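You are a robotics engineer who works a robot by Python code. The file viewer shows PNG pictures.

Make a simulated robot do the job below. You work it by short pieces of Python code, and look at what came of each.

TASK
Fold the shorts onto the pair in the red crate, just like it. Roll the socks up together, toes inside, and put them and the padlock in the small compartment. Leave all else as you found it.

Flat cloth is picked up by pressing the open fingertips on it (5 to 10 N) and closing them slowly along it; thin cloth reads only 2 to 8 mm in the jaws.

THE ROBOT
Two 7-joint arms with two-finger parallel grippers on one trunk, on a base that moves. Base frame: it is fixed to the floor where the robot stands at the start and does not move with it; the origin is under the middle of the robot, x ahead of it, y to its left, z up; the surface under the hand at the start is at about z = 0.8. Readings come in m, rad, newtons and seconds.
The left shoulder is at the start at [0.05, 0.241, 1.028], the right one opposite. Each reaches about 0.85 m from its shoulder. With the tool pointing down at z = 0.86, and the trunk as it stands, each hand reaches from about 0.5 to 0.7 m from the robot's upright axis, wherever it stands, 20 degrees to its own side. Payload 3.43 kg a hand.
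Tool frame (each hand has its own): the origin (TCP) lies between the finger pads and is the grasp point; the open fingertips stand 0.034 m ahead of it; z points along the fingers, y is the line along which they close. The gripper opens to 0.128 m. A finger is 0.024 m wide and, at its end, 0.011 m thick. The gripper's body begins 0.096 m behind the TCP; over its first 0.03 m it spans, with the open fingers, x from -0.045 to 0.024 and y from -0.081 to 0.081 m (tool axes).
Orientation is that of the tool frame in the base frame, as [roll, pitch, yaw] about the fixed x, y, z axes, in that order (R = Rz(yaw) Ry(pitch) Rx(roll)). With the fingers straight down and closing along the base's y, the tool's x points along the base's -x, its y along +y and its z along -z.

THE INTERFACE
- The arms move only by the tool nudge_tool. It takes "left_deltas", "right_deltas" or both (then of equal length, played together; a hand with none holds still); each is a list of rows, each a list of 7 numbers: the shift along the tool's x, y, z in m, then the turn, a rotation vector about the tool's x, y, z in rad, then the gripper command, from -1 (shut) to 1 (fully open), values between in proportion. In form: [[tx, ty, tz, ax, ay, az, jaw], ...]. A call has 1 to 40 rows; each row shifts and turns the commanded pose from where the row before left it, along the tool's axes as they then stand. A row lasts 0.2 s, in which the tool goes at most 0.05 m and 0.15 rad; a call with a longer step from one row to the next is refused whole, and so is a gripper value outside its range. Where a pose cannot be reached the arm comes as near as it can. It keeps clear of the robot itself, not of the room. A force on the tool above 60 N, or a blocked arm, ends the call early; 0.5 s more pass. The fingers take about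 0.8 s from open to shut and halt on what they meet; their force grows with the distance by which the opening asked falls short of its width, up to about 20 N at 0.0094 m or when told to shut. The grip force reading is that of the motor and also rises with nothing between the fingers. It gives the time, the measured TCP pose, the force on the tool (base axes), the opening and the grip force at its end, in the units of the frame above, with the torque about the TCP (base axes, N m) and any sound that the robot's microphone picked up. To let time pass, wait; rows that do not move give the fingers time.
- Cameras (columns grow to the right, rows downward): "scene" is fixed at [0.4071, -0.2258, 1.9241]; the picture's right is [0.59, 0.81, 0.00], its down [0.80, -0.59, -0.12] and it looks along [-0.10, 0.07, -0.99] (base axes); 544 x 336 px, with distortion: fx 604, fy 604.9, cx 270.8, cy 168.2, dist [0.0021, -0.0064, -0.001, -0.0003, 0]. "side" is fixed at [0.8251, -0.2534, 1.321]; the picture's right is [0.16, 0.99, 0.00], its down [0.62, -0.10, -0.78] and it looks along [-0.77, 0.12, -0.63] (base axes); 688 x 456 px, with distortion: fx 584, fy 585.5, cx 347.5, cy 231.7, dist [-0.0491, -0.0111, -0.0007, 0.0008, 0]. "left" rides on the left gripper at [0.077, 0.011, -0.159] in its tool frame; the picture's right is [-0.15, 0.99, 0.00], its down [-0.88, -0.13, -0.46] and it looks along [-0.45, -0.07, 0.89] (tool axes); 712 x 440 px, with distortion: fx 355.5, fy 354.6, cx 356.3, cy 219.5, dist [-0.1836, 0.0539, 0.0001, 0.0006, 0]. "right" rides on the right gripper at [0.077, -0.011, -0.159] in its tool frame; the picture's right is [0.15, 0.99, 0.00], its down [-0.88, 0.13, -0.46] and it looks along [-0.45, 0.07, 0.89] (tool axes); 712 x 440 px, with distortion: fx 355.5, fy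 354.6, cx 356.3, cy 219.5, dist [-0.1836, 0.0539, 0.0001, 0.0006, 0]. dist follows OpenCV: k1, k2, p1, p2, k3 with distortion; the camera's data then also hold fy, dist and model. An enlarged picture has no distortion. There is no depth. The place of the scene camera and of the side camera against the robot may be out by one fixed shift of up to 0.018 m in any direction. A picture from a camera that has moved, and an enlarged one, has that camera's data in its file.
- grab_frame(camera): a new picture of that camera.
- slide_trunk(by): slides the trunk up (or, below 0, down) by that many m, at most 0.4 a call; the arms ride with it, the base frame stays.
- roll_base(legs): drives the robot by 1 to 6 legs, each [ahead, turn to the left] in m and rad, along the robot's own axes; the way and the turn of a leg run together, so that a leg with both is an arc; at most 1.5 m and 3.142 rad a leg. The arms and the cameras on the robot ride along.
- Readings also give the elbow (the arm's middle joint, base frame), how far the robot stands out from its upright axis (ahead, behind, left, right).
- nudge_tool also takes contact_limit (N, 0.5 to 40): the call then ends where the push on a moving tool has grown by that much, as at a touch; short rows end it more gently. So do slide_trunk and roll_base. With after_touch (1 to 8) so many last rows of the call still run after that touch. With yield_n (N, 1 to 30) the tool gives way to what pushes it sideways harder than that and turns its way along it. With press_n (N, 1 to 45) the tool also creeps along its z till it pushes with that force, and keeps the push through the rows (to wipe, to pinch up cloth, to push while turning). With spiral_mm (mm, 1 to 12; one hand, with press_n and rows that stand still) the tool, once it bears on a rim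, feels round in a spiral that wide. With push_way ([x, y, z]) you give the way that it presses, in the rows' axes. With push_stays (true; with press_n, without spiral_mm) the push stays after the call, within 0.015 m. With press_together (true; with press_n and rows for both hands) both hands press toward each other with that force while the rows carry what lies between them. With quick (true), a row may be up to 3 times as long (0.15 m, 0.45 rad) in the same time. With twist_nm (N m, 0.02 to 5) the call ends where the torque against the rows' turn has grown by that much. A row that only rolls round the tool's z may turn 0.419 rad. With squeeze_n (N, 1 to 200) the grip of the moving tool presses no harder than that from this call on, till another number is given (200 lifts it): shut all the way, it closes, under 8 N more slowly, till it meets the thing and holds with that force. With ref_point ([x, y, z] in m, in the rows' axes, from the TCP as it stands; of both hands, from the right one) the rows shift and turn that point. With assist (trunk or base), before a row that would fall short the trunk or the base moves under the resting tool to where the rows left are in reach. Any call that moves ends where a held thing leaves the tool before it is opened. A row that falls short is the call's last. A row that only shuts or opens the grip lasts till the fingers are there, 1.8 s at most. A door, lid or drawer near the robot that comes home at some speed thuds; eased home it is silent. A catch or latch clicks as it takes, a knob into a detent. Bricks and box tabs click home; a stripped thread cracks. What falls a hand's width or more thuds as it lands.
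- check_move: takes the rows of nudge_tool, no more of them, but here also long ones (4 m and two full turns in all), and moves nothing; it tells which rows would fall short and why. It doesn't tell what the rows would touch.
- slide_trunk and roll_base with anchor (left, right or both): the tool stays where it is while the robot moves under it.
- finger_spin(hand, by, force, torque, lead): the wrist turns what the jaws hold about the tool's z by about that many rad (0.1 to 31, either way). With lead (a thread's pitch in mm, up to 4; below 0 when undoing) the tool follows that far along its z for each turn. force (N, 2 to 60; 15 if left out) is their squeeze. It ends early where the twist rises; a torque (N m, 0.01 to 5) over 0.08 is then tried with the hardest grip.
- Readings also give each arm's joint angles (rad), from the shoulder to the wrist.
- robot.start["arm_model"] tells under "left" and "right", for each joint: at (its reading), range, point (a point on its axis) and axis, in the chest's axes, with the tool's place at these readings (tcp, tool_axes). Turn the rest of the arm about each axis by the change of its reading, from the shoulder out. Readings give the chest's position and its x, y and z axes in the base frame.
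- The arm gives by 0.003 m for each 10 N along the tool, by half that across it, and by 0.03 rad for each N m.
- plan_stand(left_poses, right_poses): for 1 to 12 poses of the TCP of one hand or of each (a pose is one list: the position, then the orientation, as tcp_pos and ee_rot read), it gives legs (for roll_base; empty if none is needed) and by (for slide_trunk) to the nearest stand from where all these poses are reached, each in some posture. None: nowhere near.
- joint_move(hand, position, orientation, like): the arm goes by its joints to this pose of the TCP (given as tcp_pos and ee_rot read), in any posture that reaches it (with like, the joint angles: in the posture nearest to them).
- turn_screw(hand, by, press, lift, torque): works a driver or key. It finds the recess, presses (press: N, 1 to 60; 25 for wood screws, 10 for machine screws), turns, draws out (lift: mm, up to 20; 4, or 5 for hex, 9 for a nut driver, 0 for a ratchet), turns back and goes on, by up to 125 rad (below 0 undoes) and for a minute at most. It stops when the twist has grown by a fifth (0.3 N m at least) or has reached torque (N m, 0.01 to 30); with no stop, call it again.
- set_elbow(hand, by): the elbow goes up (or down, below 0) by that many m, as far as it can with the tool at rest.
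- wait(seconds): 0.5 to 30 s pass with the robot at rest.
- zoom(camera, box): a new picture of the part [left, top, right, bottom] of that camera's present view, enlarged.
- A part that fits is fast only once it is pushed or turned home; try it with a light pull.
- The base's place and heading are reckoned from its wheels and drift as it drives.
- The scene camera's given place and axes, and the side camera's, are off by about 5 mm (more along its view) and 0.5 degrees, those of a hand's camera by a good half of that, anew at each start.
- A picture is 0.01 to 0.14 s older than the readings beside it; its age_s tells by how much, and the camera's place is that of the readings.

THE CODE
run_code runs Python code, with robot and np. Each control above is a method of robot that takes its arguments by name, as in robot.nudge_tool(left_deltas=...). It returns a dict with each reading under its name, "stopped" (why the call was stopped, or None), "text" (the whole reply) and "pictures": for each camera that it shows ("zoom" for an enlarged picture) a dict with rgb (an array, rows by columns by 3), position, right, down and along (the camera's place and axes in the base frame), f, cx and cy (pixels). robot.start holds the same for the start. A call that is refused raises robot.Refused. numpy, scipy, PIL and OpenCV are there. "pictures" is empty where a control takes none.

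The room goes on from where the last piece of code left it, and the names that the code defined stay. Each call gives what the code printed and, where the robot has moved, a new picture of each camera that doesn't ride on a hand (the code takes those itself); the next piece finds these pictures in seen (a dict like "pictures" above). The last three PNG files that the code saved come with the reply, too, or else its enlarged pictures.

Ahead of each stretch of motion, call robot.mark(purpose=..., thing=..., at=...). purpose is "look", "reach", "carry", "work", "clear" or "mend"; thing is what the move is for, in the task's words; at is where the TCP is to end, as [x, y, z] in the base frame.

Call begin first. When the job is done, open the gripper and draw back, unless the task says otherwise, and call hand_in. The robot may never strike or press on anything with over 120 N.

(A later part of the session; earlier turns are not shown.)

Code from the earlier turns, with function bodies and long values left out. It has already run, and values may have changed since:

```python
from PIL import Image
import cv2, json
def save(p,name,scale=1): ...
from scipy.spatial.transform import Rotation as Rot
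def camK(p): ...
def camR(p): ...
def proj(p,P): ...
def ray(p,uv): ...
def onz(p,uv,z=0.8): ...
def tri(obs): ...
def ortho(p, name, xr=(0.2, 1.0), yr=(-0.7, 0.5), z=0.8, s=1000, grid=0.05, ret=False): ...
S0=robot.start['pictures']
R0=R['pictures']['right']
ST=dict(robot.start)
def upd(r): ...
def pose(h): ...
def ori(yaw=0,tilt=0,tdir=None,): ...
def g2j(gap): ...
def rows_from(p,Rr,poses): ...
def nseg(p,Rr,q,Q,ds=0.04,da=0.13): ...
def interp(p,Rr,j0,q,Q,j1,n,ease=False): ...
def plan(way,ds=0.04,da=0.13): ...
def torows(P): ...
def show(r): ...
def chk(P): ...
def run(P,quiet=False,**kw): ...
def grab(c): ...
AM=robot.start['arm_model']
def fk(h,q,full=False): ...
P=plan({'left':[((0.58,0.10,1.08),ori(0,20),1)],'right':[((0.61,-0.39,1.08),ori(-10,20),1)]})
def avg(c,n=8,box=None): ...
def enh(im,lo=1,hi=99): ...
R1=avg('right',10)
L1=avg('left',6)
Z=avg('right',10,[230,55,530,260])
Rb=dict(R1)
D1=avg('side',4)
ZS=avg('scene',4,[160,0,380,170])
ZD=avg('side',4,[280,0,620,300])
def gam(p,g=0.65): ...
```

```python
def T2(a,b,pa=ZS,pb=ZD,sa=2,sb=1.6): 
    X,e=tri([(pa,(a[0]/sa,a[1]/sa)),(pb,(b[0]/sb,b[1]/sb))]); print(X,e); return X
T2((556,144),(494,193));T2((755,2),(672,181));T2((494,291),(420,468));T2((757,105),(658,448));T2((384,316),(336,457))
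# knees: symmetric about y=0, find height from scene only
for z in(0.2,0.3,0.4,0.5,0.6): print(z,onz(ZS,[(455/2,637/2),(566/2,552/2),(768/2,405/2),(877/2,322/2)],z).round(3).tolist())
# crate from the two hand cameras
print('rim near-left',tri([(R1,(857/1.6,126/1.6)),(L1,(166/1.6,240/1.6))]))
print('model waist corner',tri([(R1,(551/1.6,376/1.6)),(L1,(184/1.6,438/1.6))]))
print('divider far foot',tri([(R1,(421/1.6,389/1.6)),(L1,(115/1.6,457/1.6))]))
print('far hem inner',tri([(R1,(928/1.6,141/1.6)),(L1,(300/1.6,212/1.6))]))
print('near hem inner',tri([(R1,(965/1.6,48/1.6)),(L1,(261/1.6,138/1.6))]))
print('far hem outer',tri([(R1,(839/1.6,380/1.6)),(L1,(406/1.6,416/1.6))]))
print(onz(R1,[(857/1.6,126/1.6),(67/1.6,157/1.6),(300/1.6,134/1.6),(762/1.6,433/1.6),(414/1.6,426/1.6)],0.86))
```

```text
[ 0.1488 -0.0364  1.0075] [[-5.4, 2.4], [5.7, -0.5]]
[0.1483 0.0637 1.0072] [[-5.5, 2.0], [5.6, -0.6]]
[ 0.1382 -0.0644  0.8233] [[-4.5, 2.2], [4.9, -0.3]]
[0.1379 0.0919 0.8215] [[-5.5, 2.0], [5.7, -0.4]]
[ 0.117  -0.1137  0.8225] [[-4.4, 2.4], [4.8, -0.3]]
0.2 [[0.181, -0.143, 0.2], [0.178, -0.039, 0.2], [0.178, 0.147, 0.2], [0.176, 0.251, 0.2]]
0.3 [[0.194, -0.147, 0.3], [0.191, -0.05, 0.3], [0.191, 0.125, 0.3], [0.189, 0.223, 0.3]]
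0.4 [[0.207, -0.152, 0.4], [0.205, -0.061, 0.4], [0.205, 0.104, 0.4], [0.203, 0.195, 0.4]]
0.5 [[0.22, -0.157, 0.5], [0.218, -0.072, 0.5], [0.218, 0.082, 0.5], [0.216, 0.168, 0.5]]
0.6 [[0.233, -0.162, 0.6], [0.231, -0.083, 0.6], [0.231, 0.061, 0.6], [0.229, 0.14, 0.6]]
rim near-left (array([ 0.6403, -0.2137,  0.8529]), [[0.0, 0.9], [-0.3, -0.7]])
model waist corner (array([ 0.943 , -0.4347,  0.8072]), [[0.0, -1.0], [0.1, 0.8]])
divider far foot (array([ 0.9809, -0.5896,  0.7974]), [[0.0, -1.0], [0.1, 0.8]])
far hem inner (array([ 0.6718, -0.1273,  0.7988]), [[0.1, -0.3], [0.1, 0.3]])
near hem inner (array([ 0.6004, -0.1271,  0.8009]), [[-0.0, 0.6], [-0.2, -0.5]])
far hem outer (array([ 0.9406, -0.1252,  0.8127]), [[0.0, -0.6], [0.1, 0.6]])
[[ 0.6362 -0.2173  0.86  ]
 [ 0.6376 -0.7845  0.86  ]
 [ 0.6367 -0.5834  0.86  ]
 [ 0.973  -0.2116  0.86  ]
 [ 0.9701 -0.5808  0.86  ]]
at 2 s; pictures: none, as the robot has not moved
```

```python
D0=S0['side']
print('side feet',onz(D0,[(156,298),(105,312)],0.0),onz(D1,[(180,125),(622,133),(577,130)],0.0))
print('right cam foot',onz(R0,[(220,13)],0.0))
for z in(0.72,0.76,0.8): print('grey top',z,onz(D0,[(47,66),(0,68),(0,150)],z).round(3).tolist(), 'wood',onz(D0,[(85,60),(0,62)],z).round(3).tolist(),onz(D1,[(108,62),(163,3)],z).round(3).tolist())
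print('wheel',onz(ZS,[(135/2,325/2),(290/2,540/2)],0.1))
save(gam(D1,0.6),'a.png',1.7); save(gam(D0,0.6),'b.png',1.7)
ortho(gam(L1,0.8),'o2.png',xr=(0.58,1.0),yr=(-0.2,0.42),z=0.802,s=2000)
```

```text
side feet [[-0.5568 -0.6499  0.    ]
 [-0.5185 -0.803   0.    ]] [[-1.7001 -0.6473  0.    ]
 [-1.3078  1.3708  0.    ]
 [-1.3646  1.1733  0.    ]]
right cam foot [[ 0.2315 -0.7867  0.    ]]
grey top 0.72 [[-0.709, -0.801, 0.72], [-0.722, -0.925, 0.72], [-0.282, -0.793, 0.72]] wood [[-0.73, -0.708, 0.72], [-0.764, -0.938, 0.72]] [[-0.704, -0.644, 0.72], [-1.175, -0.545, 0.72]]
grey top 0.76 [[-0.607, -0.765, 0.76], [-0.619, -0.881, 0.76], [-0.208, -0.757, 0.76]] wood [[-0.627, -0.678, 0.76], [-0.658, -0.892, 0.76]] [[-0.602, -0.618, 0.76], [-1.041, -0.525, 0.76]]
grey top 0.8 [[-0.505, -0.728, 0.8], [-0.516, -0.836, 0.8], [-0.135, -0.722, 0.8]] wood [[-0.523, -0.647, 0.8], [-0.553, -0.847, 0.8]] [[-0.501, -0.592, 0.8], [-0.908, -0.506, 0.8]]
wheel [[-0.1829 -0.1947  0.1   ]
 [ 0.0295 -0.1964  0.1   ]]
at 2 s; pictures: a.png, b.png, o2.png
```

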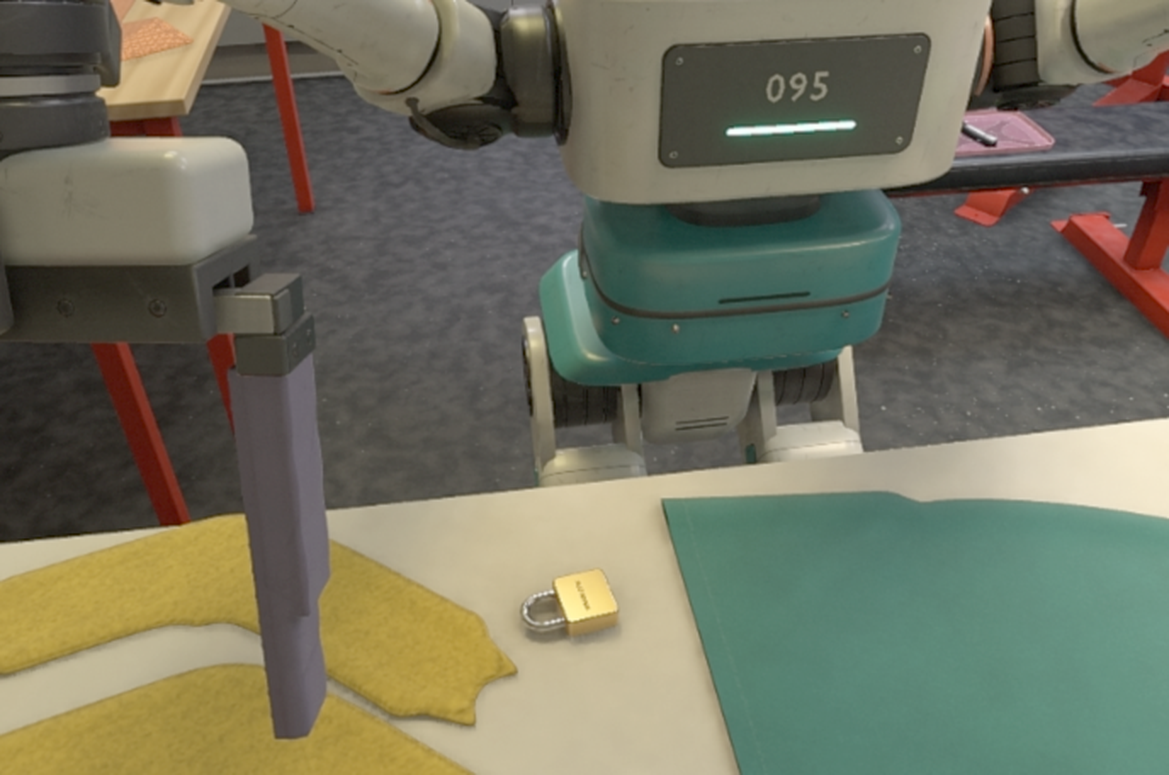

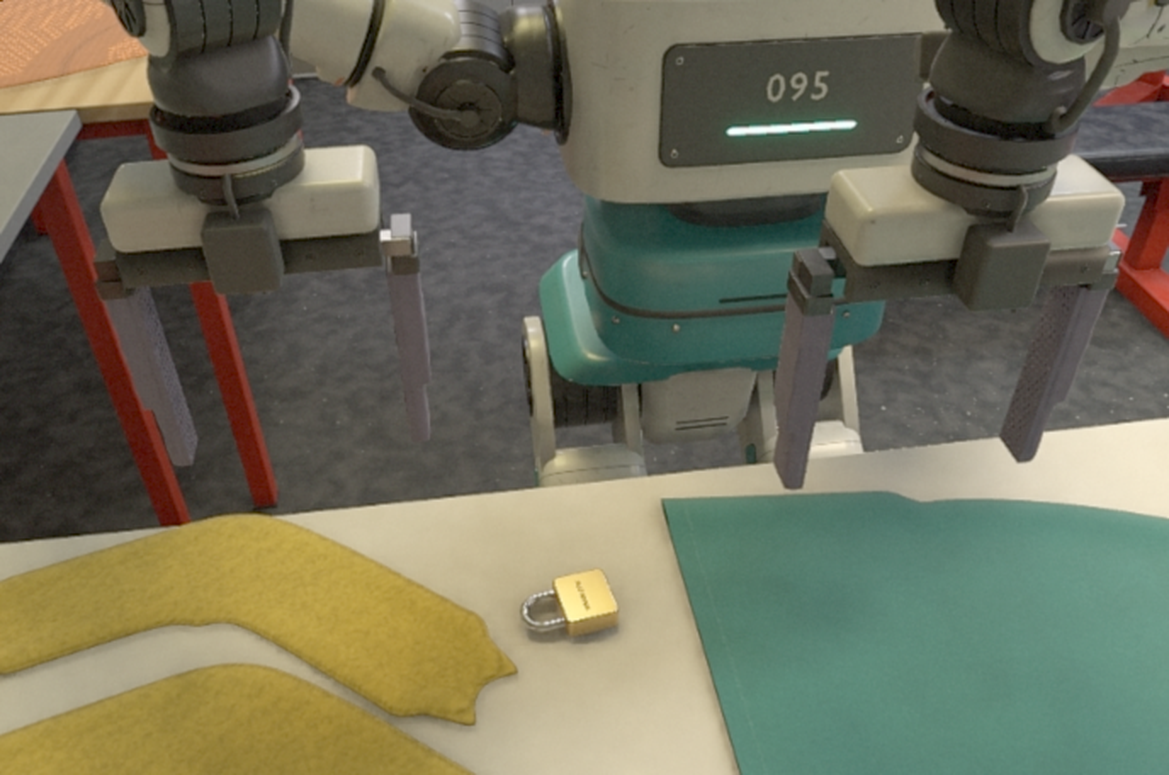

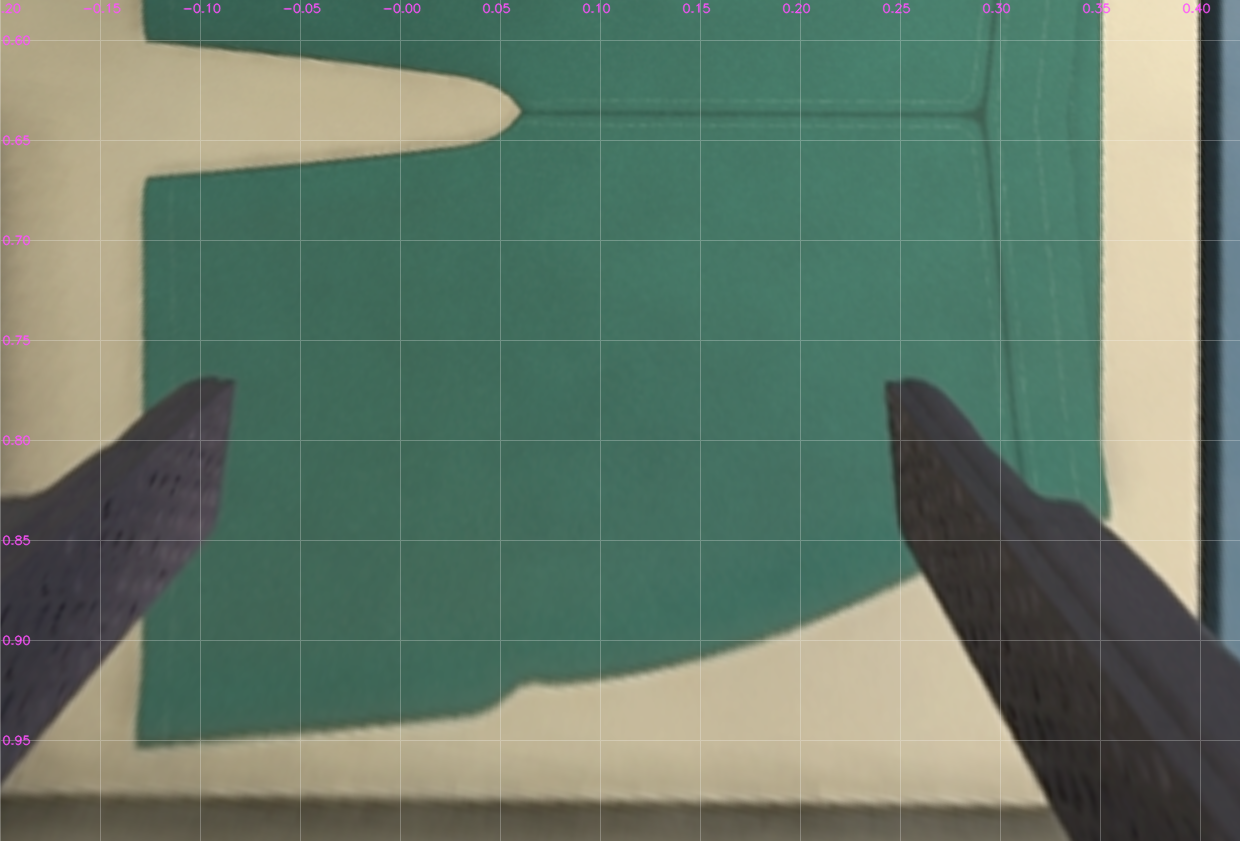

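```python
Za=avg('right',6,[500,160,640,260]); save(gam(Za,0.7),'a.png',1.5)
Zb=avg('side',4,[200,280,440,440]); save(gam(Zb,0.8),'b.png',1.7)
Zc=avg('left',6,[470,110,590,220]); save(gam(Zc,0.7),'c.png',1.5)
```

```text
at 2 s; pictures: a.png, b.png, c.png
```

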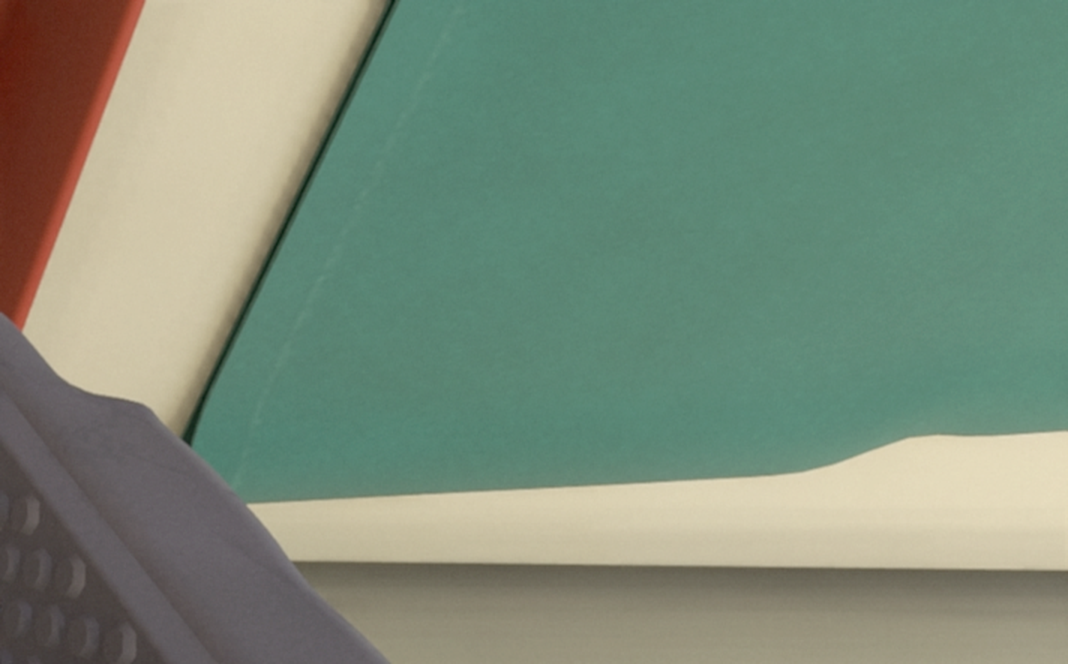

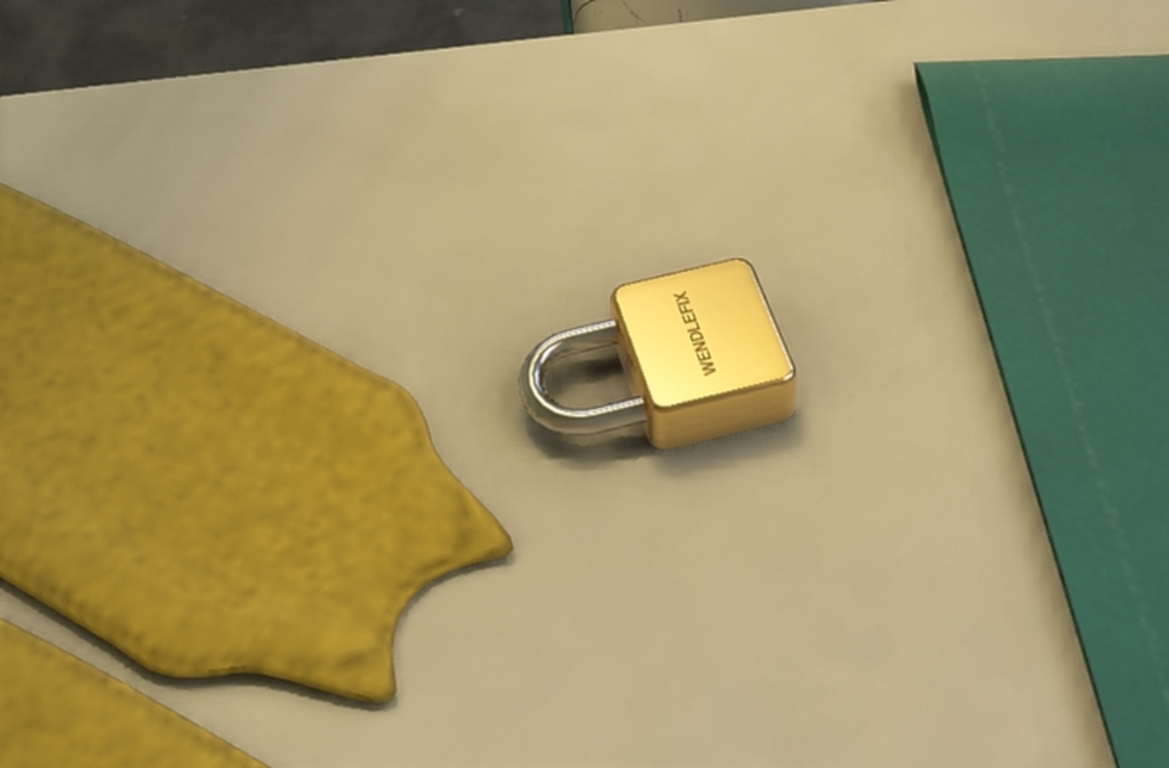

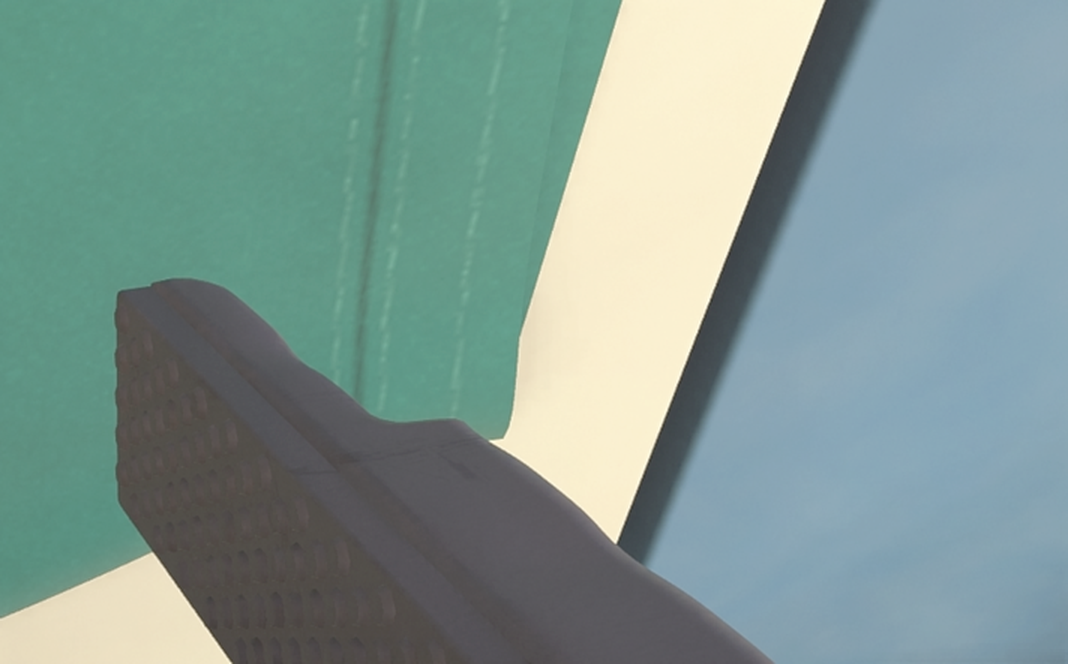

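```python
from scipy.optimize import least_squares
def ik(h,p,Q,q0,chest,heading=0,wlim=0.02,wq=0.03):
    Rb=Rot.from_euler('z',heading); pc=Rb.inv().apply(np.array(p)-chest); Qc=(Rb.inv()*Q).as_matrix()
    rg=np.array(AM[h]['range']); lo,hi=rg[:,0]+0.01,rg[:,1]-0.01
    q0=np.clip(q0,lo+1e-4,hi-1e-4)
    def f(q):
        a,B=fk(h,q)
        m=np.maximum(0,0.3-np.minimum(q-lo,hi-q))
        return np.r_[(a-pc)*30,Rot.from_matrix(B@Qc.T).as_rotvec()*8,wq*(q-q0),m*wlim*5]
    s=least_squares(f,q0,bounds=(lo,hi),max_nfev=60)
    a,B,pts,_=fk(h,s.x,True)
    return s.x,np.linalg.norm(a-pc),Rot.from_matrix(B@Qc.T).magnitude(),Rb.apply(pts)+chest
def simpath(h,poses,q0,chest,heading=0,every=1,verbose=True):
    q=np.array(q0,float);worst=0
    for i,(p,Q,j) in enumerate(poses):
        q,e,ea,pts=ik(h,p,Q,q,np.array(chest),heading); worst=max(worst,e+ea*0.1)
        if verbose and (i%every==0 or i==len(poses)-1 or e>0.003): print(h[0],i,np.round(p,3),'q',np.round(q,2),'err %.3f %.3f'%(e,ea),'el',pts[3].round(2),'wr',pts[5].round(2))
    return q,worst
def tcp_from(tip,Q,off): return np.array(tip,float)-Q.apply(off)
XC=0.636; ZT=0.800
# lowest fingertip edge in tool axes
offR=np.array([-0.011,0,0.034]); offL=np.array([0.011,0,0.034])
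leanR,leanL=52,30
QR0=ori(-180,leanR,0); QL0=ori(0,leanL,0)
print(QR0.apply(offR),QL0.apply(offL))
def foldpath(h,x0,y,xe,lean0,lean1,n=26):
    r=x0-XC; out=[]
    for i in range(1,n+1):
        s=i/n
        x=x0+(xe-x0)*s
        u=abs(1-2*s)   # 1 at ends, 0 at the top
        z=r*(1-np.sqrt(u*u+0.003))/(1)+0.018*np.sin(np.pi*s)**0.5*min(1,u*3)
        z=ZT+0.004+max(z,0)+0.008*s
        w=np.clip((s-0.2)/0.6,0,1); w=w*w*(3-2*w)*0.4+0.6*w
        lean=lean0+(lean1-lean0)*np.clip((s-0.05)/0.85,0,1)
        if h=='right': Q=ori(-180+180*w,lean,0); off=offR
        else: Q=ori(-180*w,lean,0); off=offL
        out.append((tcp_from((x,y,z),Q,off),Q,-1))
    return out
chest=np.array([0.11,0,1.028])
cur={h:(pose(h)[0]+[0.11,0,0],pose(h)[1]) for h in('left','right')}
gR=tcp_from((0.933,-0.093,0.803),QR0,offR); gL=tcp_from((0.82,0.318,0.803),QL0,offL)
print(gR,gL)
def yawpath(p0,y0,l0,p1,y1,l1,j0,j1,n,d0=None,d1=0):
    d0=y0 if d0 is None else d0
    return [(np.array(p0)+(np.array(p1)-p0)*s,ori(y0+(y1-y0)*s,l0+(l1-l0)*s,d0+(d1-d0)*s),j0+(j1-j0)*s) for s in np.arange(1,n+1)/n]
pr=yawpath(cur['right'][0],-10,20,gR+[0,0,0.05],-180,leanR,1,0,24)+[(gR,QR0,0)]
qR,_=simpath('right',pr,ST['right_joint angles'],chest,every=4)
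simpath('right',foldpath('right',0.933,-0.071,0.349,leanR,-25),qR,chest,every=3)
pl=yawpath(cur['left'][0],0,20,gL+[0,0,0.05],0,leanL,1,0,8)+[(gL,QL0,0)]
qL,_=simpath('left',pl,ST['left_joint angles'],chest,every=4)
simpath('left',foldpath('left',0.82,0.296,0.462,leanL,-15),qL,chest,every=3)
```

```text
[ 0.02   -0.     -0.0296] [ 0.0075  0.     -0.0349]
[ 0.913  -0.093   0.8326] [0.8125 0.318  0.8379]
r 0 [ 0.728 -0.378  1.071] q [-0.86  2.51  1.09  0.93 -1.25  1.54 -2.63] err 0.000 0.000 el [ 0.36 -0.41  1.19] wr [ 0.64 -0.36  1.29]
r 4 [ 0.76  -0.328  1.038] q [-0.94  2.53  1.15  1.06 -1.35  1.38 -1.97] err 0.000 0.000 el [ 0.38 -0.41  1.18] wr [ 0.65 -0.31  1.25]
r 8 [ 0.792 -0.279  1.006] q [-1.13  2.56  1.38  1.12 -1.6   1.33 -1.32] err 0.000 0.000 el [ 0.41 -0.4   1.14] wr [ 0.67 -0.27  1.21]
r 9 [ 0.8   -0.266  0.997] q [-1.14  2.56  1.36  1.16 -1.62  1.27 -1.15] err 0.003 0.011 el [ 0.41 -0.4   1.14] wr [ 0.67 -0.26  1.19]
r 10 [ 0.808 -0.254  0.989] q [-1.14  2.56  1.32  1.2  -1.63  1.21 -0.98] err 0.007 0.023 el [ 0.41 -0.4   1.14] wr [ 0.66 -0.25  1.18]
r 11 [ 0.816 -0.242  0.981] q [-1.14  2.56  1.29  1.23 -1.65  1.14 -0.8 ] err 0.012 0.037 el [ 0.41 -0.4   1.13] wr [ 0.66 -0.24  1.17]
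r 12 [ 0.824 -0.229  0.973] q [-1.14  2.56  1.25  1.27 -1.67  1.08 -0.63] err 0.017 0.051 el [ 0.41 -0.4   1.13] wr [ 0.66 -0.23  1.15]
r 13 [ 0.832 -0.217  0.965] q [-1.14  2.56  1.22  1.3  -1.7   1.02 -0.46] err 0.023 0.066 el [ 0.41 -0.4   1.13] wr [ 0.66 -0.23  1.14]
r 14 [ 0.84  -0.204  0.956] q [-1.14  2.56  1.19  1.33 -1.73  0.96 -0.28] err 0.030 0.081 el [ 0.41 -0.4   1.13] wr [ 0.65 -0.23  1.13]
r 15 [ 0.848 -0.192  0.948] q [-1.14  2.56  1.16  1.36 -1.76  0.9  -0.11] err 0.038 0.097 el [ 0.41 -0.4   1.13] wr [ 0.65 -0.22  1.12]
r 16 [ 0.857 -0.18   0.94 ] q [-1.14  2.56  1.13  1.39 -1.8   0.85  0.07] err 0.046 0.113 el [ 0.41 -0.4   1.13] wr [ 0.65 -0.22  1.11]
r 17 [ 0.865 -0.167  0.932] q [-1.14  2.56  1.1   1.41 -1.84  0.79  0.25] err 0.055 0.128 el [ 0.41 -0.4   1.13] wr [ 0.65 -0.22  1.09]
r 18 [ 0.873 -0.155  0.924] q [-1.14  2.56  1.08  1.43 -1.88  0.74  0.42] err 0.065 0.142 el [ 0.41 -0.4   1.13] wr [ 0.64 -0.22  1.08]
r 19 [ 0.881 -0.143  0.915] q [-1.14  2.56  1.05  1.45 -1.93  0.7   0.6 ] err 0.075 0.156 el [ 0.41 -0.4   1.13] wr [ 0.64 -0.21  1.08]
r 20 [ 0.889 -0.13   0.907] q [-1.14  2.56  1.03  1.47 -1.98  0.66  0.78] err 0.086 0.169 el [ 0.41 -0.4   1.13] wr [ 0.64 -0.21  1.07]
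r 21 [ 0.897 -0.118  0.899] q [-1.14  2.56  1.01  1.49 -2.03  0.62  0.96] err 0.098 0.181 el [ 0.41 -0.4   1.13] wr [ 0.63 -0.21  1.06]
r 22 [ 0.905 -0.105  0.891] q [-1.14  2.56  0.99  1.5  -2.08  0.58  1.14] err 0.110 0.192 el [ 0.41 -0.4   1.13] wr [ 0.63 -0.21  1.05]
r 23 [ 0.913 -0.093  0.883] q [-1.14  2.56  0.97  1.52 -2.13  0.55  1.32] err 0.123 0.203 el [ 0.41 -0.4   1.13] wr [ 0.63 -0.21  1.05]
r 24 [ 0.913 -0.093  0.833] q [-1.14  2.56  0.88  1.55 -2.22  0.49  1.44] err 0.139 0.203 el [ 0.41 -0.4   1.13] wr [ 0.62 -0.22  1.02]
r 0 [ 0.891 -0.071  0.863] q [-1.14  2.56  0.96  1.59 -2.2   0.57  1.42] err 0.126 0.213 el [ 0.41 -0.4   1.13] wr [ 0.61 -0.2   1.03]
r 1 [ 0.869 -0.071  0.889] q [-1.14  2.56  1.03  1.6  -2.11  0.65  1.33] err 0.107 0.205 el [ 0.41 -0.4   1.13] wr [ 0.61 -0.19  1.05]
r 2 [ 0.849 -0.071  0.915] q [-1.14  2.56  1.12  1.6  -2.    0.75  1.23] err 0.091 0.200 el [ 0.41 -0.4   1.13] wr [ 0.61 -0.18  1.08]
r 3 [ 0.828 -0.071  0.941] q [-1.14  2.56  1.2   1.59 -1.9   0.86  1.15] err 0.080 0.196 el [ 0.41 -0.4   1.13] wr [ 0.6  -0.17  1.1 ]
r 4 [ 0.808 -0.071  0.966] q [-1.14  2.56  1.29  1.59 -1.82  0.97  1.09] err 0.071 0.193 el [ 0.41 -0.4   1.13] wr [ 0.6  -0.16  1.13]
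r 5 [ 0.787 -0.07   0.991] q [-1.14  2.56  1.38  1.58 -1.76  1.09  0.94] err 0.067 0.194 el [ 0.41 -0.4   1.14] wr [ 0.59 -0.16  1.16]
r 6 [ 0.767 -0.068  1.015] q [-1.14  2.56  1.47  1.58 -1.7   1.2   0.75] err 0.065 0.200 el [ 0.41 -0.4   1.14] wr [ 0.58 -0.16  1.19]
r 7 [ 0.746 -0.066  1.039] q [-1.14  2.56  1.56  1.57 -1.64  1.31  0.54] err 0.065 0.209 el [ 0.41 -0.4   1.14] wr [ 0.57 -0.16  1.21]
r 8 [ 0.724 -0.064  1.061] q [-1.09  2.56  1.57  1.57 -1.55  1.38  0.34] err 0.067 0.218 el [ 0.4  -0.4   1.15] wr [ 0.56 -0.16  1.24]
r 9 [ 0.702 -0.063  1.08 ] q [-1.04  2.56  1.57  1.56 -1.46  1.43  0.12] err 0.069 0.227 el [ 0.39 -0.4   1.17] wr [ 0.55 -0.16  1.26]
r 10 [ 0.68  -0.061  1.098] q [-0.98  2.56  1.57  1.55 -1.36  1.49 -0.11] err 0.071 0.235 el [ 0.38 -0.4   1.18] wr [ 0.54 -0.16  1.28]
r 11 [ 0.657 -0.06   1.114] q [-0.94  2.56  1.57  1.54 -1.27  1.54 -0.34] err 0.073 0.242 el [ 0.38 -0.4   1.19] wr [ 0.53 -0.16  1.3 ]
r 12 [ 0.634 -0.06   1.122] q [-0.9   2.56  1.57  1.54 -1.19  1.59 -0.57] err 0.073 0.243 el [ 0.37 -0.4   1.19] wr [ 0.52 -0.16  1.31]
r 13 [ 0.611 -0.06   1.115] q [-0.9   2.56  1.57  1.56 -1.13  1.63 -0.78] err 0.070 0.231 el [ 0.37 -0.4   1.2 ] wr [ 0.52 -0.16  1.31]
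r 14 [ 0.589 -0.061  1.099] q [-0.91  2.56  1.57  1.58 -1.08  1.66 -0.98] err 0.064 0.212 el [ 0.37 -0.4   1.19] wr [ 0.51 -0.15  1.3 ]
r 15 [ 0.566 -0.063  1.081] q [-0.93  2.56  1.57  1.61 -1.03  1.69 -1.17] err 0.058 0.192 el [ 0.38 -0.4   1.19] wr [ 0.51 -0.15  1.29]
r 16 [ 0.544 -0.064  1.063] q [-0.95  2.56  1.57  1.64 -0.98  1.71 -1.34] err 0.053 0.172 el [ 0.38 -0.4   1.18] wr [ 0.51 -0.14  1.28]
r 17 [ 0.522 -0.066  1.042] q [-0.98  2.56  1.57  1.68 -0.94  1.72 -1.5 ] err 0.046 0.151 el [ 0.38 -0.4   1.18] wr [ 0.51 -0.14  1.26]
r 18 [ 0.501 -0.068  1.02 ] q [-1.02  2.56  1.57  1.73 -0.91  1.72 -1.64] err 0.040 0.131 el [ 0.39 -0.4   1.17] wr [ 0.51 -0.13  1.24]
r 19 [ 0.481 -0.07   0.997] q [-1.07  2.56  1.57  1.77 -0.89  1.71 -1.76] err 0.034 0.112 el [ 0.4  -0.4   1.16] wr [ 0.51 -0.13  1.22]
r 20 [ 0.461 -0.071  0.973] q [-1.13  2.56  1.57  1.82 -0.87  1.7  -1.83] err 0.030 0.097 el [ 0.4  -0.4   1.14] wr [ 0.51 -0.12  1.2 ]
r 21 [ 0.44  -0.071  0.949] q [-1.14  2.56  1.52  1.87 -0.84  1.65 -1.81] err 0.026 0.086 el [ 0.41 -0.4   1.14] wr [ 0.51 -0.11  1.17]
r 22 [ 0.42  -0.071  0.925] q [-1.14  2.56  1.45  1.92 -0.8   1.59 -1.82] err 0.024 0.078 el [ 0.41 -0.4   1.14] wr [ 0.5  -0.11  1.14]
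r 23 [ 0.398 -0.071  0.901] q [-1.14  2.56  1.39  1.99 -0.8   1.51 -1.8 ] err 0.021 0.071 el [ 0.41 -0.4   1.14] wr [ 0.49 -0.11  1.12]
r 24 [ 0.376 -0.071  0.876] q [-1.14  2.56  1.33  2.08 -0.82  1.42 -1.77] err 0.020 0.065 el [ 0.41 -0.4   1.14] wr [ 0.47 -0.11  1.09]
r 25 [ 0.353 -0.071  0.847] q [-1.14  2.56  1.26  2.17 -0.87  1.31 -1.74] err 0.021 0.067 el [ 0.41 -0.4   1.13] wr [ 0.45 -0.11  1.07]
l 0 [0.706 0.127 1.056] q [ 2.1   0.34 -1.64  1.14  1.71 -1.62  0.8 ] err 0.000 0.000 el [0.42 0.33 1.18] wr [0.62 0.13 1.28]
l 4 [0.767 0.236 0.96 ] q [ 1.93  0.59 -1.72  1.22  1.56 -1.36  0.64] err 0.000 0.000 el [0.41 0.4  1.12] wr [0.66 0.24 1.17]
l 8 [0.813 0.318 0.838] q [ 1.7   0.68 -1.77  1.11  1.48 -1.04  0.48] err 0.000 0.000 el [0.41 0.42 1.06] wr [0.69 0.32 1.04]
l 0 [0.799 0.296 0.859] q [ 1.75  0.69 -1.77  1.21  1.45 -1.09  0.57] err 0.000 0.000 el [0.41 0.42 1.07] wr [0.68 0.3  1.06]
l 3 [0.761 0.296 0.909] q [ 1.86  0.72 -1.74  1.27  1.55 -1.29  0.56] err 0.000 0.000 el [0.4  0.43 1.09] wr [0.66 0.3  1.12]
l 6 [0.723 0.293 0.956] q [ 1.96  0.72 -1.71  1.27  1.65 -1.49  0.28] err 0.000 0.000 el [0.39 0.43 1.12] wr [0.65 0.29 1.18]
l 9 [0.682 0.288 0.994] q [ 2.03  0.72 -1.67  1.28  1.73 -1.68 -0.3 ] err 0.000 0.000 el [0.38 0.43 1.13] wr [0.63 0.29 1.22]
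l 12 [0.637 0.285 1.016] q [ 2.19  0.72 -1.85  1.32  1.92 -1.74 -0.99] err 0.000 0.000 el [0.36 0.43 1.17] wr [0.61 0.29 1.25]
l 15 [0.593 0.288 0.995] q [ 2.29  0.77 -2.01  1.47  2.05 -1.72 -1.66] err 0.000 0.000 el [0.34 0.44 1.18] wr [0.59 0.29 1.23]
l 18 [0.551 0.293 0.959] q [ 2.31  0.84 -2.09  1.61  2.1  -1.71 -2.22] err 0.000 0.000 el [0.33 0.46 1.17] wr [0.58 0.29 1.19]
l 21 [0.513 0.296 0.915] q [ 2.27  0.91 -2.13  1.74  2.11 -1.69 -2.43] err 0.000 0.000 el [0.32 0.48 1.15] wr [0.56 0.3  1.15]
l 24 [0.474 0.296 0.867] q [ 2.23  1.   -2.18  1.91  2.07 -1.62 -2.37] err 0.000 0.000 el [0.31 0.49 1.13] wr [0.54 0.3  1.1 ]
l 25 [0.46  0.296 0.848] q [ 2.21  1.04 -2.2   1.98  2.03 -1.58 -2.34] err 0.000 0.000 el [0.3  0.5  1.12] wr [0.52 0.3  1.08]
at 2 s; pictures: none, as the robot has not moved
```

```python
ch0=np.array(ST['chest position'])
for nm,Q,seed in(('A',ori(-180,45,0),[1.9,0.3,-1.7,1.0,-1.6,1.2,0.3]),('B',ori(0,45,0),[1.9,0.3,-1.7,1.0,1.6,-1.2,0.5])):
    tgt=np.array([0.68,-0.15,0.98])
    q1,e,ea,pts=ik('right',tgt,Q,np.array(seed),ch0); print(nm,q1.round(2),e,ea)
    q0=np.array(ST['right_joint angles'])
    for s in np.linspace(0,1,7):
        p,B,pts,_=fk('right',q0+(q1-q0)*s,True); print('  ',(p+ch0).round(2),'z',B[:,2].round(2),'el',(pts[3]+ch0).round(2))
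    if nm=='A':
        q,_=simpath('right',interp(tgt+[0.11,0,0],Q,1,gR+[0,0,0.04],QR0,0,4)+[(gR,QR0,0)],q1,chest,every=2)
        simpath('right',foldpath('right',0.933,-0.071,0.349,leanR,-25),q,chest,every=3)
```

```text
A [ 1.92  0.51 -1.72  1.43 -1.92  1.18  1.02] 5.498127386915841e-06 2.7741391004615253e-05
   [ 0.61 -0.39  1.08] z [ 0.34 -0.06 -0.94] el [ 0.25 -0.4   1.21]
   [ 0.49 -0.63  1.11] z [ 0.4  -0.25 -0.88] el [ 0.13 -0.49  1.2 ]
   [ 0.39 -0.74  0.99] z [ 0.38 -0.19 -0.91] el [ 0.06 -0.54  1.12]
   [ 0.43 -0.68  0.84] z [ 0.38  0.01 -0.92] el [ 0.08 -0.55  1.02]
   [ 0.56 -0.51  0.79] z [ 0.4   0.16 -0.9 ] el [ 0.17 -0.52  0.97]
   [ 0.66 -0.31  0.86] z [ 0.49  0.15 -0.86] el [ 0.27 -0.46  1.01]
   [ 0.68 -0.15  0.98] z [ 0.71  0.   -0.71] el [ 0.31 -0.37  1.12]
r 0 [ 0.821 -0.136  0.953] q [ 1.85  0.43 -1.74  1.31 -1.99  1.09  1.03] err 0.000 0.000 el [ 0.44 -0.35  1.11] wr [ 0.65 -0.14  1.11]
r 2 [ 0.882 -0.107  0.899] q [ 1.71  0.23 -1.78  0.98 -2.07  0.91  1.  ] err 0.000 0.000 el [ 0.46 -0.29  1.07] wr [ 0.7  -0.11  1.05]
r 4 [ 0.913 -0.093  0.833] q [ 1.56  0.07 -1.8   0.68 -2.11  0.74  0.97] err 0.000 0.000 el [ 0.47 -0.24  1.02] wr [ 0.73 -0.09  0.98]
r 0 [ 0.891 -0.071  0.863] q [ 1.63  0.11 -1.81  0.86 -2.15  0.85  1.08] err 0.000 0.000 el [ 0.47 -0.26  1.04] wr [ 0.7  -0.07  1.01]
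r 3 [ 0.828 -0.071  0.941] q [ 1.81  0.21 -1.71  1.08 -1.92  1.14  0.99] err 0.000 0.000 el [ 0.46 -0.29  1.1 ] wr [ 0.67 -0.07  1.11]
r 6 [ 0.767 -0.068  1.015] q [ 1.96  0.2  -1.61  1.08 -1.68  1.43  0.62] err 0.000 0.000 el [ 0.44 -0.28  1.14] wr [ 0.64 -0.07  1.21]
r 9 [ 0.702 -0.063  1.08 ] q [ 2.09  0.15 -1.53  0.96 -1.49  1.7  -0.04] err 0.000 0.000 el [ 0.43 -0.27  1.18] wr [ 0.62 -0.06  1.3 ]
r 12 [ 0.634 -0.06   1.122] q [ 2.33  0.1  -1.83  0.89 -1.01  1.78 -0.79] err 0.000 0.000 el [ 0.39 -0.25  1.24] wr [ 0.59 -0.06  1.35]
r 15 [ 0.566 -0.063  1.081] q [ 2.42  0.2  -1.96  1.19 -0.75  1.73 -1.38] err 0.000 0.000 el [ 0.37 -0.28  1.25] wr [ 0.56 -0.06  1.32]
r 18 [ 0.501 -0.068  1.02 ] q [ 2.33  0.33 -1.89  1.49 -0.71  1.68 -1.8 ] err 0.000 0.000 el [ 0.38 -0.32  1.23] wr [ 0.54 -0.07  1.25]
r 21 [ 0.44  -0.071  0.949] q [ 2.19  0.41 -1.87  1.74 -0.69  1.59 -1.94] err 0.000 0.000 el [ 0.4  -0.35  1.19] wr [ 0.52 -0.07  1.17]
r 24 [ 0.376 -0.071  0.876] q [ 2.1   0.43 -1.93  2.   -0.73  1.37 -1.83] err 0.000 0.000 el [ 0.41 -0.35  1.17] wr [ 0.48 -0.07  1.09]
r 25 [ 0.353 -0.071  0.847] q [ 2.07  0.43 -1.97  2.09 -0.78  1.27 -1.78] err 0.000 0.000 el [ 0.42 -0.35  1.16] wr [ 0.45 -0.07  1.06]
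B [ 1.95  0.5  -1.76  1.43  1.24 -1.15  1.03] 4.986821864079462e-06 2.5080285557204866e-05
   [ 0.61 -0.39  1.08] z [ 0.34 -0.06 -0.94] el [ 0.25 -0.4   1.21]
   [ 0.58 -0.54  1.18] z [ 0.8   0.13 -0.59] el [ 0.13 -0.49  1.2 ]
   [ 0.54 -0.68  1.19] z [ 1.    0.05 -0.06] el [ 0.06 -0.54  1.12]
   [ 0.57 -0.73  1.09] z [ 0.97 -0.21  0.16] el [ 0.08 -0.55  1.02]
   [ 0.7  -0.6   0.99] z [ 0.98 -0.21 -0.05] el [ 0.17 -0.52  0.97]
   [ 0.76 -0.33  0.98] z [ 0.92  0.05 -0.39] el [ 0.27 -0.46  1.02]
   [ 0.68 -0.15  0.98] z [ 0.71  0.   -0.71] el [ 0.31 -0.37  1.13]
at 2 s; pictures: none, as the robot has not moved
```

```python
robot.mark(purpose='reach',thing='the shorts (far hem corner)',at=[0.913,-0.093,0.833])
Q=ori(-180,45,0); tgt=[0.68,-0.16,1.0]
try:
    r=upd(robot.joint_move(hand='right',position=tgt,orientation=Q.as_euler('xyz').tolist(),like=[1.92,0.51,-1.72,1.43,-1.92,1.18,1.02])); show(r)
except robot.Refused as e: print('refused',e)
```

```text
t=8.0 stop=None
 left p=[0.58, 0.1, 1.0802] rpy=[ 180.    19.8 -179.8] F=[1.6, -0.2, 2.1] gap=0.1280 g=0.0 q=[2.138, 0.26, -1.611, 1.066, 1.751, -1.691, 0.815] el=[0.307, 0.302, 1.191]
 right p=[0.6799, -0.16, 1.0001] rpy=[179.7 -45.    0.3] F=[1.5, -0.4, -0.2] gap=0.1280 g=0.0 q=[1.923, 0.524, -1.665, 1.412, -1.913, 1.216, 0.967] el=[0.312, -0.379, 1.123]
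 base [-0.0052, -0.0001, 0.002] chest [-0.0, 0.0, 1.0281]
at 8 s; pictures: scene, side
```

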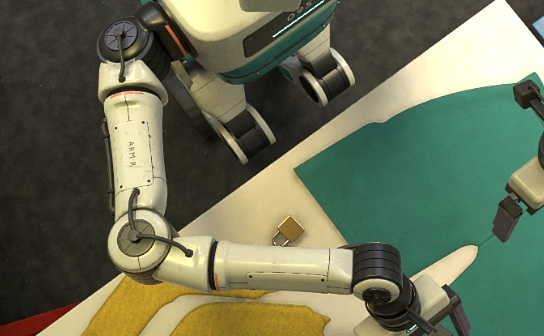

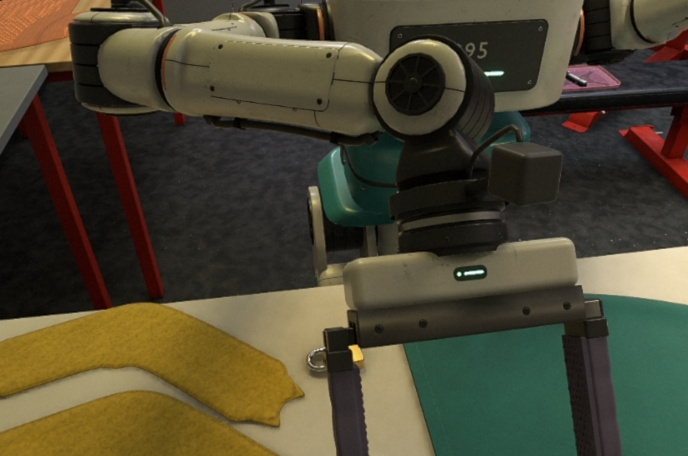

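```python
R2=avg('right',4)
robot.mark(purpose='reach',thing='the shorts (far hem and waist corners)',at=[0.913,-0.093,0.833])
r=upd(robot.roll_base(legs=[[0.11,0.0]])); show(r)
if r['stopped'] is None:
    P=plan({'left':[(gL+[-0.005,0,0.035],QL0,g2j(0.05))],'right':[(gR+[-0.008,0,0.035],QR0,g2j(0.05))]})
    c=chk(P)
```

```text
t=9.4 stop=None
 left p=[0.6917, 0.1006, 1.0801] rpy=[ 180.    19.8 -179.7] F=[0.8, -0.6, 0.2] gap=0.1280 g=0.1 q=[2.14, 0.26, -1.611, 1.066, 1.751, -1.691, 0.815] el=[0.418, 0.302, 1.191]
 right p=[0.792, -0.159, 0.9998] rpy=[179.8 -45.    0.4] F=[2.0, -0.7, 0.7] gap=0.1280 g=0.0 q=[1.923, 0.524, -1.665, 1.414, -1.911, 1.216, 0.965] el=[0.424, -0.379, 1.122]
 base [0.1109, 0.0016, 0.005] chest [0.1119, -0.0004, 1.0281] 
  
check: every row is in reach
at 9 s; pictures: scene, side
```

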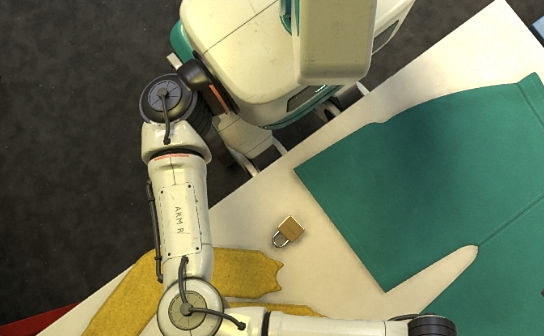

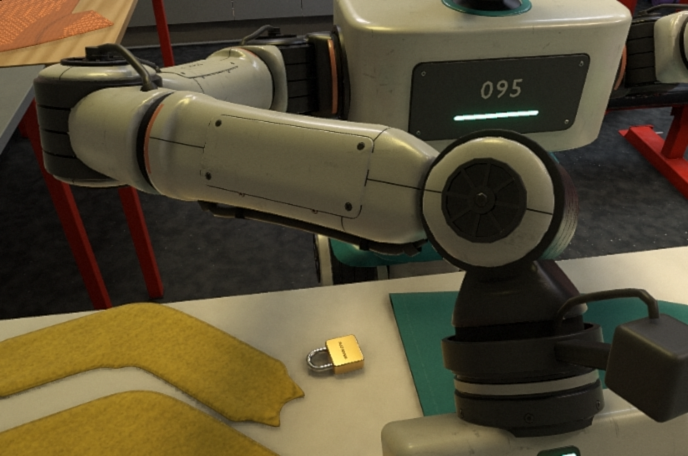

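```python
R3=avg('right',4); L3=avg('left',4)
r=run(P)
R4=avg('right',4); L4=avg('left',4)
def marks(p,pts,name,scale=1.6,g=0.75):
    im=np.array(Image.fromarray(gam(p,g)['rgb']).resize((int(p['rgb'].shape[1]*scale),int(p['rgb'].shape[0]*scale)),Image.LANCZOS))
    if len(pts):
      for uv in proj(p,pts):
        cv2.drawMarker(im,(int((uv[0]+.5)*scale),int((uv[1]+.5)*scale)),(255,0,255),cv2.MARKER_CROSS,12,1)
    Image.fromarray(im).save(name)
marks(R4,[(0.933,-0.118,0.803),(0.933,-0.068,0.803),(0.933,-0.129,0.803)],'r.png')
marks(L4,[(0.82,0.343,0.803),(0.82,0.293,0.803),(0.82,0.354,0.803)],'l.png')
ortho(gam(R4,.75),'o.png',xr=(0.8,1.02),yr=(-0.25,0.05),z=0.803,s=3000,grid=0.02)
```

```text
t=11.7 stop=None
 left p=[0.808, 0.3187, 0.873] rpy=[-179.9   30.  -179.9] F=[-0.7, -2.7, 1.1] gap=0.0502 g=0.2 q=[1.751, 0.695, -1.733, 1.131, 1.485, -1.114, 0.476] el=[0.409, 0.425, 1.069]
 right p=[0.9047, -0.0934, 0.8681] rpy=[-179.9  -51.9   -0.1] F=[2.0, -1.2, 1.2] gap=0.0499 g=0.1 q=[1.613, 0.136, -1.738, 0.813, -2.145, 0.84, 0.983] el=[0.472, -0.263, 1.037]
 base [0.1142, -0.0025, 0.004] chest [0.112, -0.0005, 1.0276] 
  left joints allow a turn about the tool's z of: [3.491, -2.443] | right joints allow a turn about the tool's z of: [2.269, -4.014]
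at 12 s; pictures: scene, side, r.png, l.png, o.png
```

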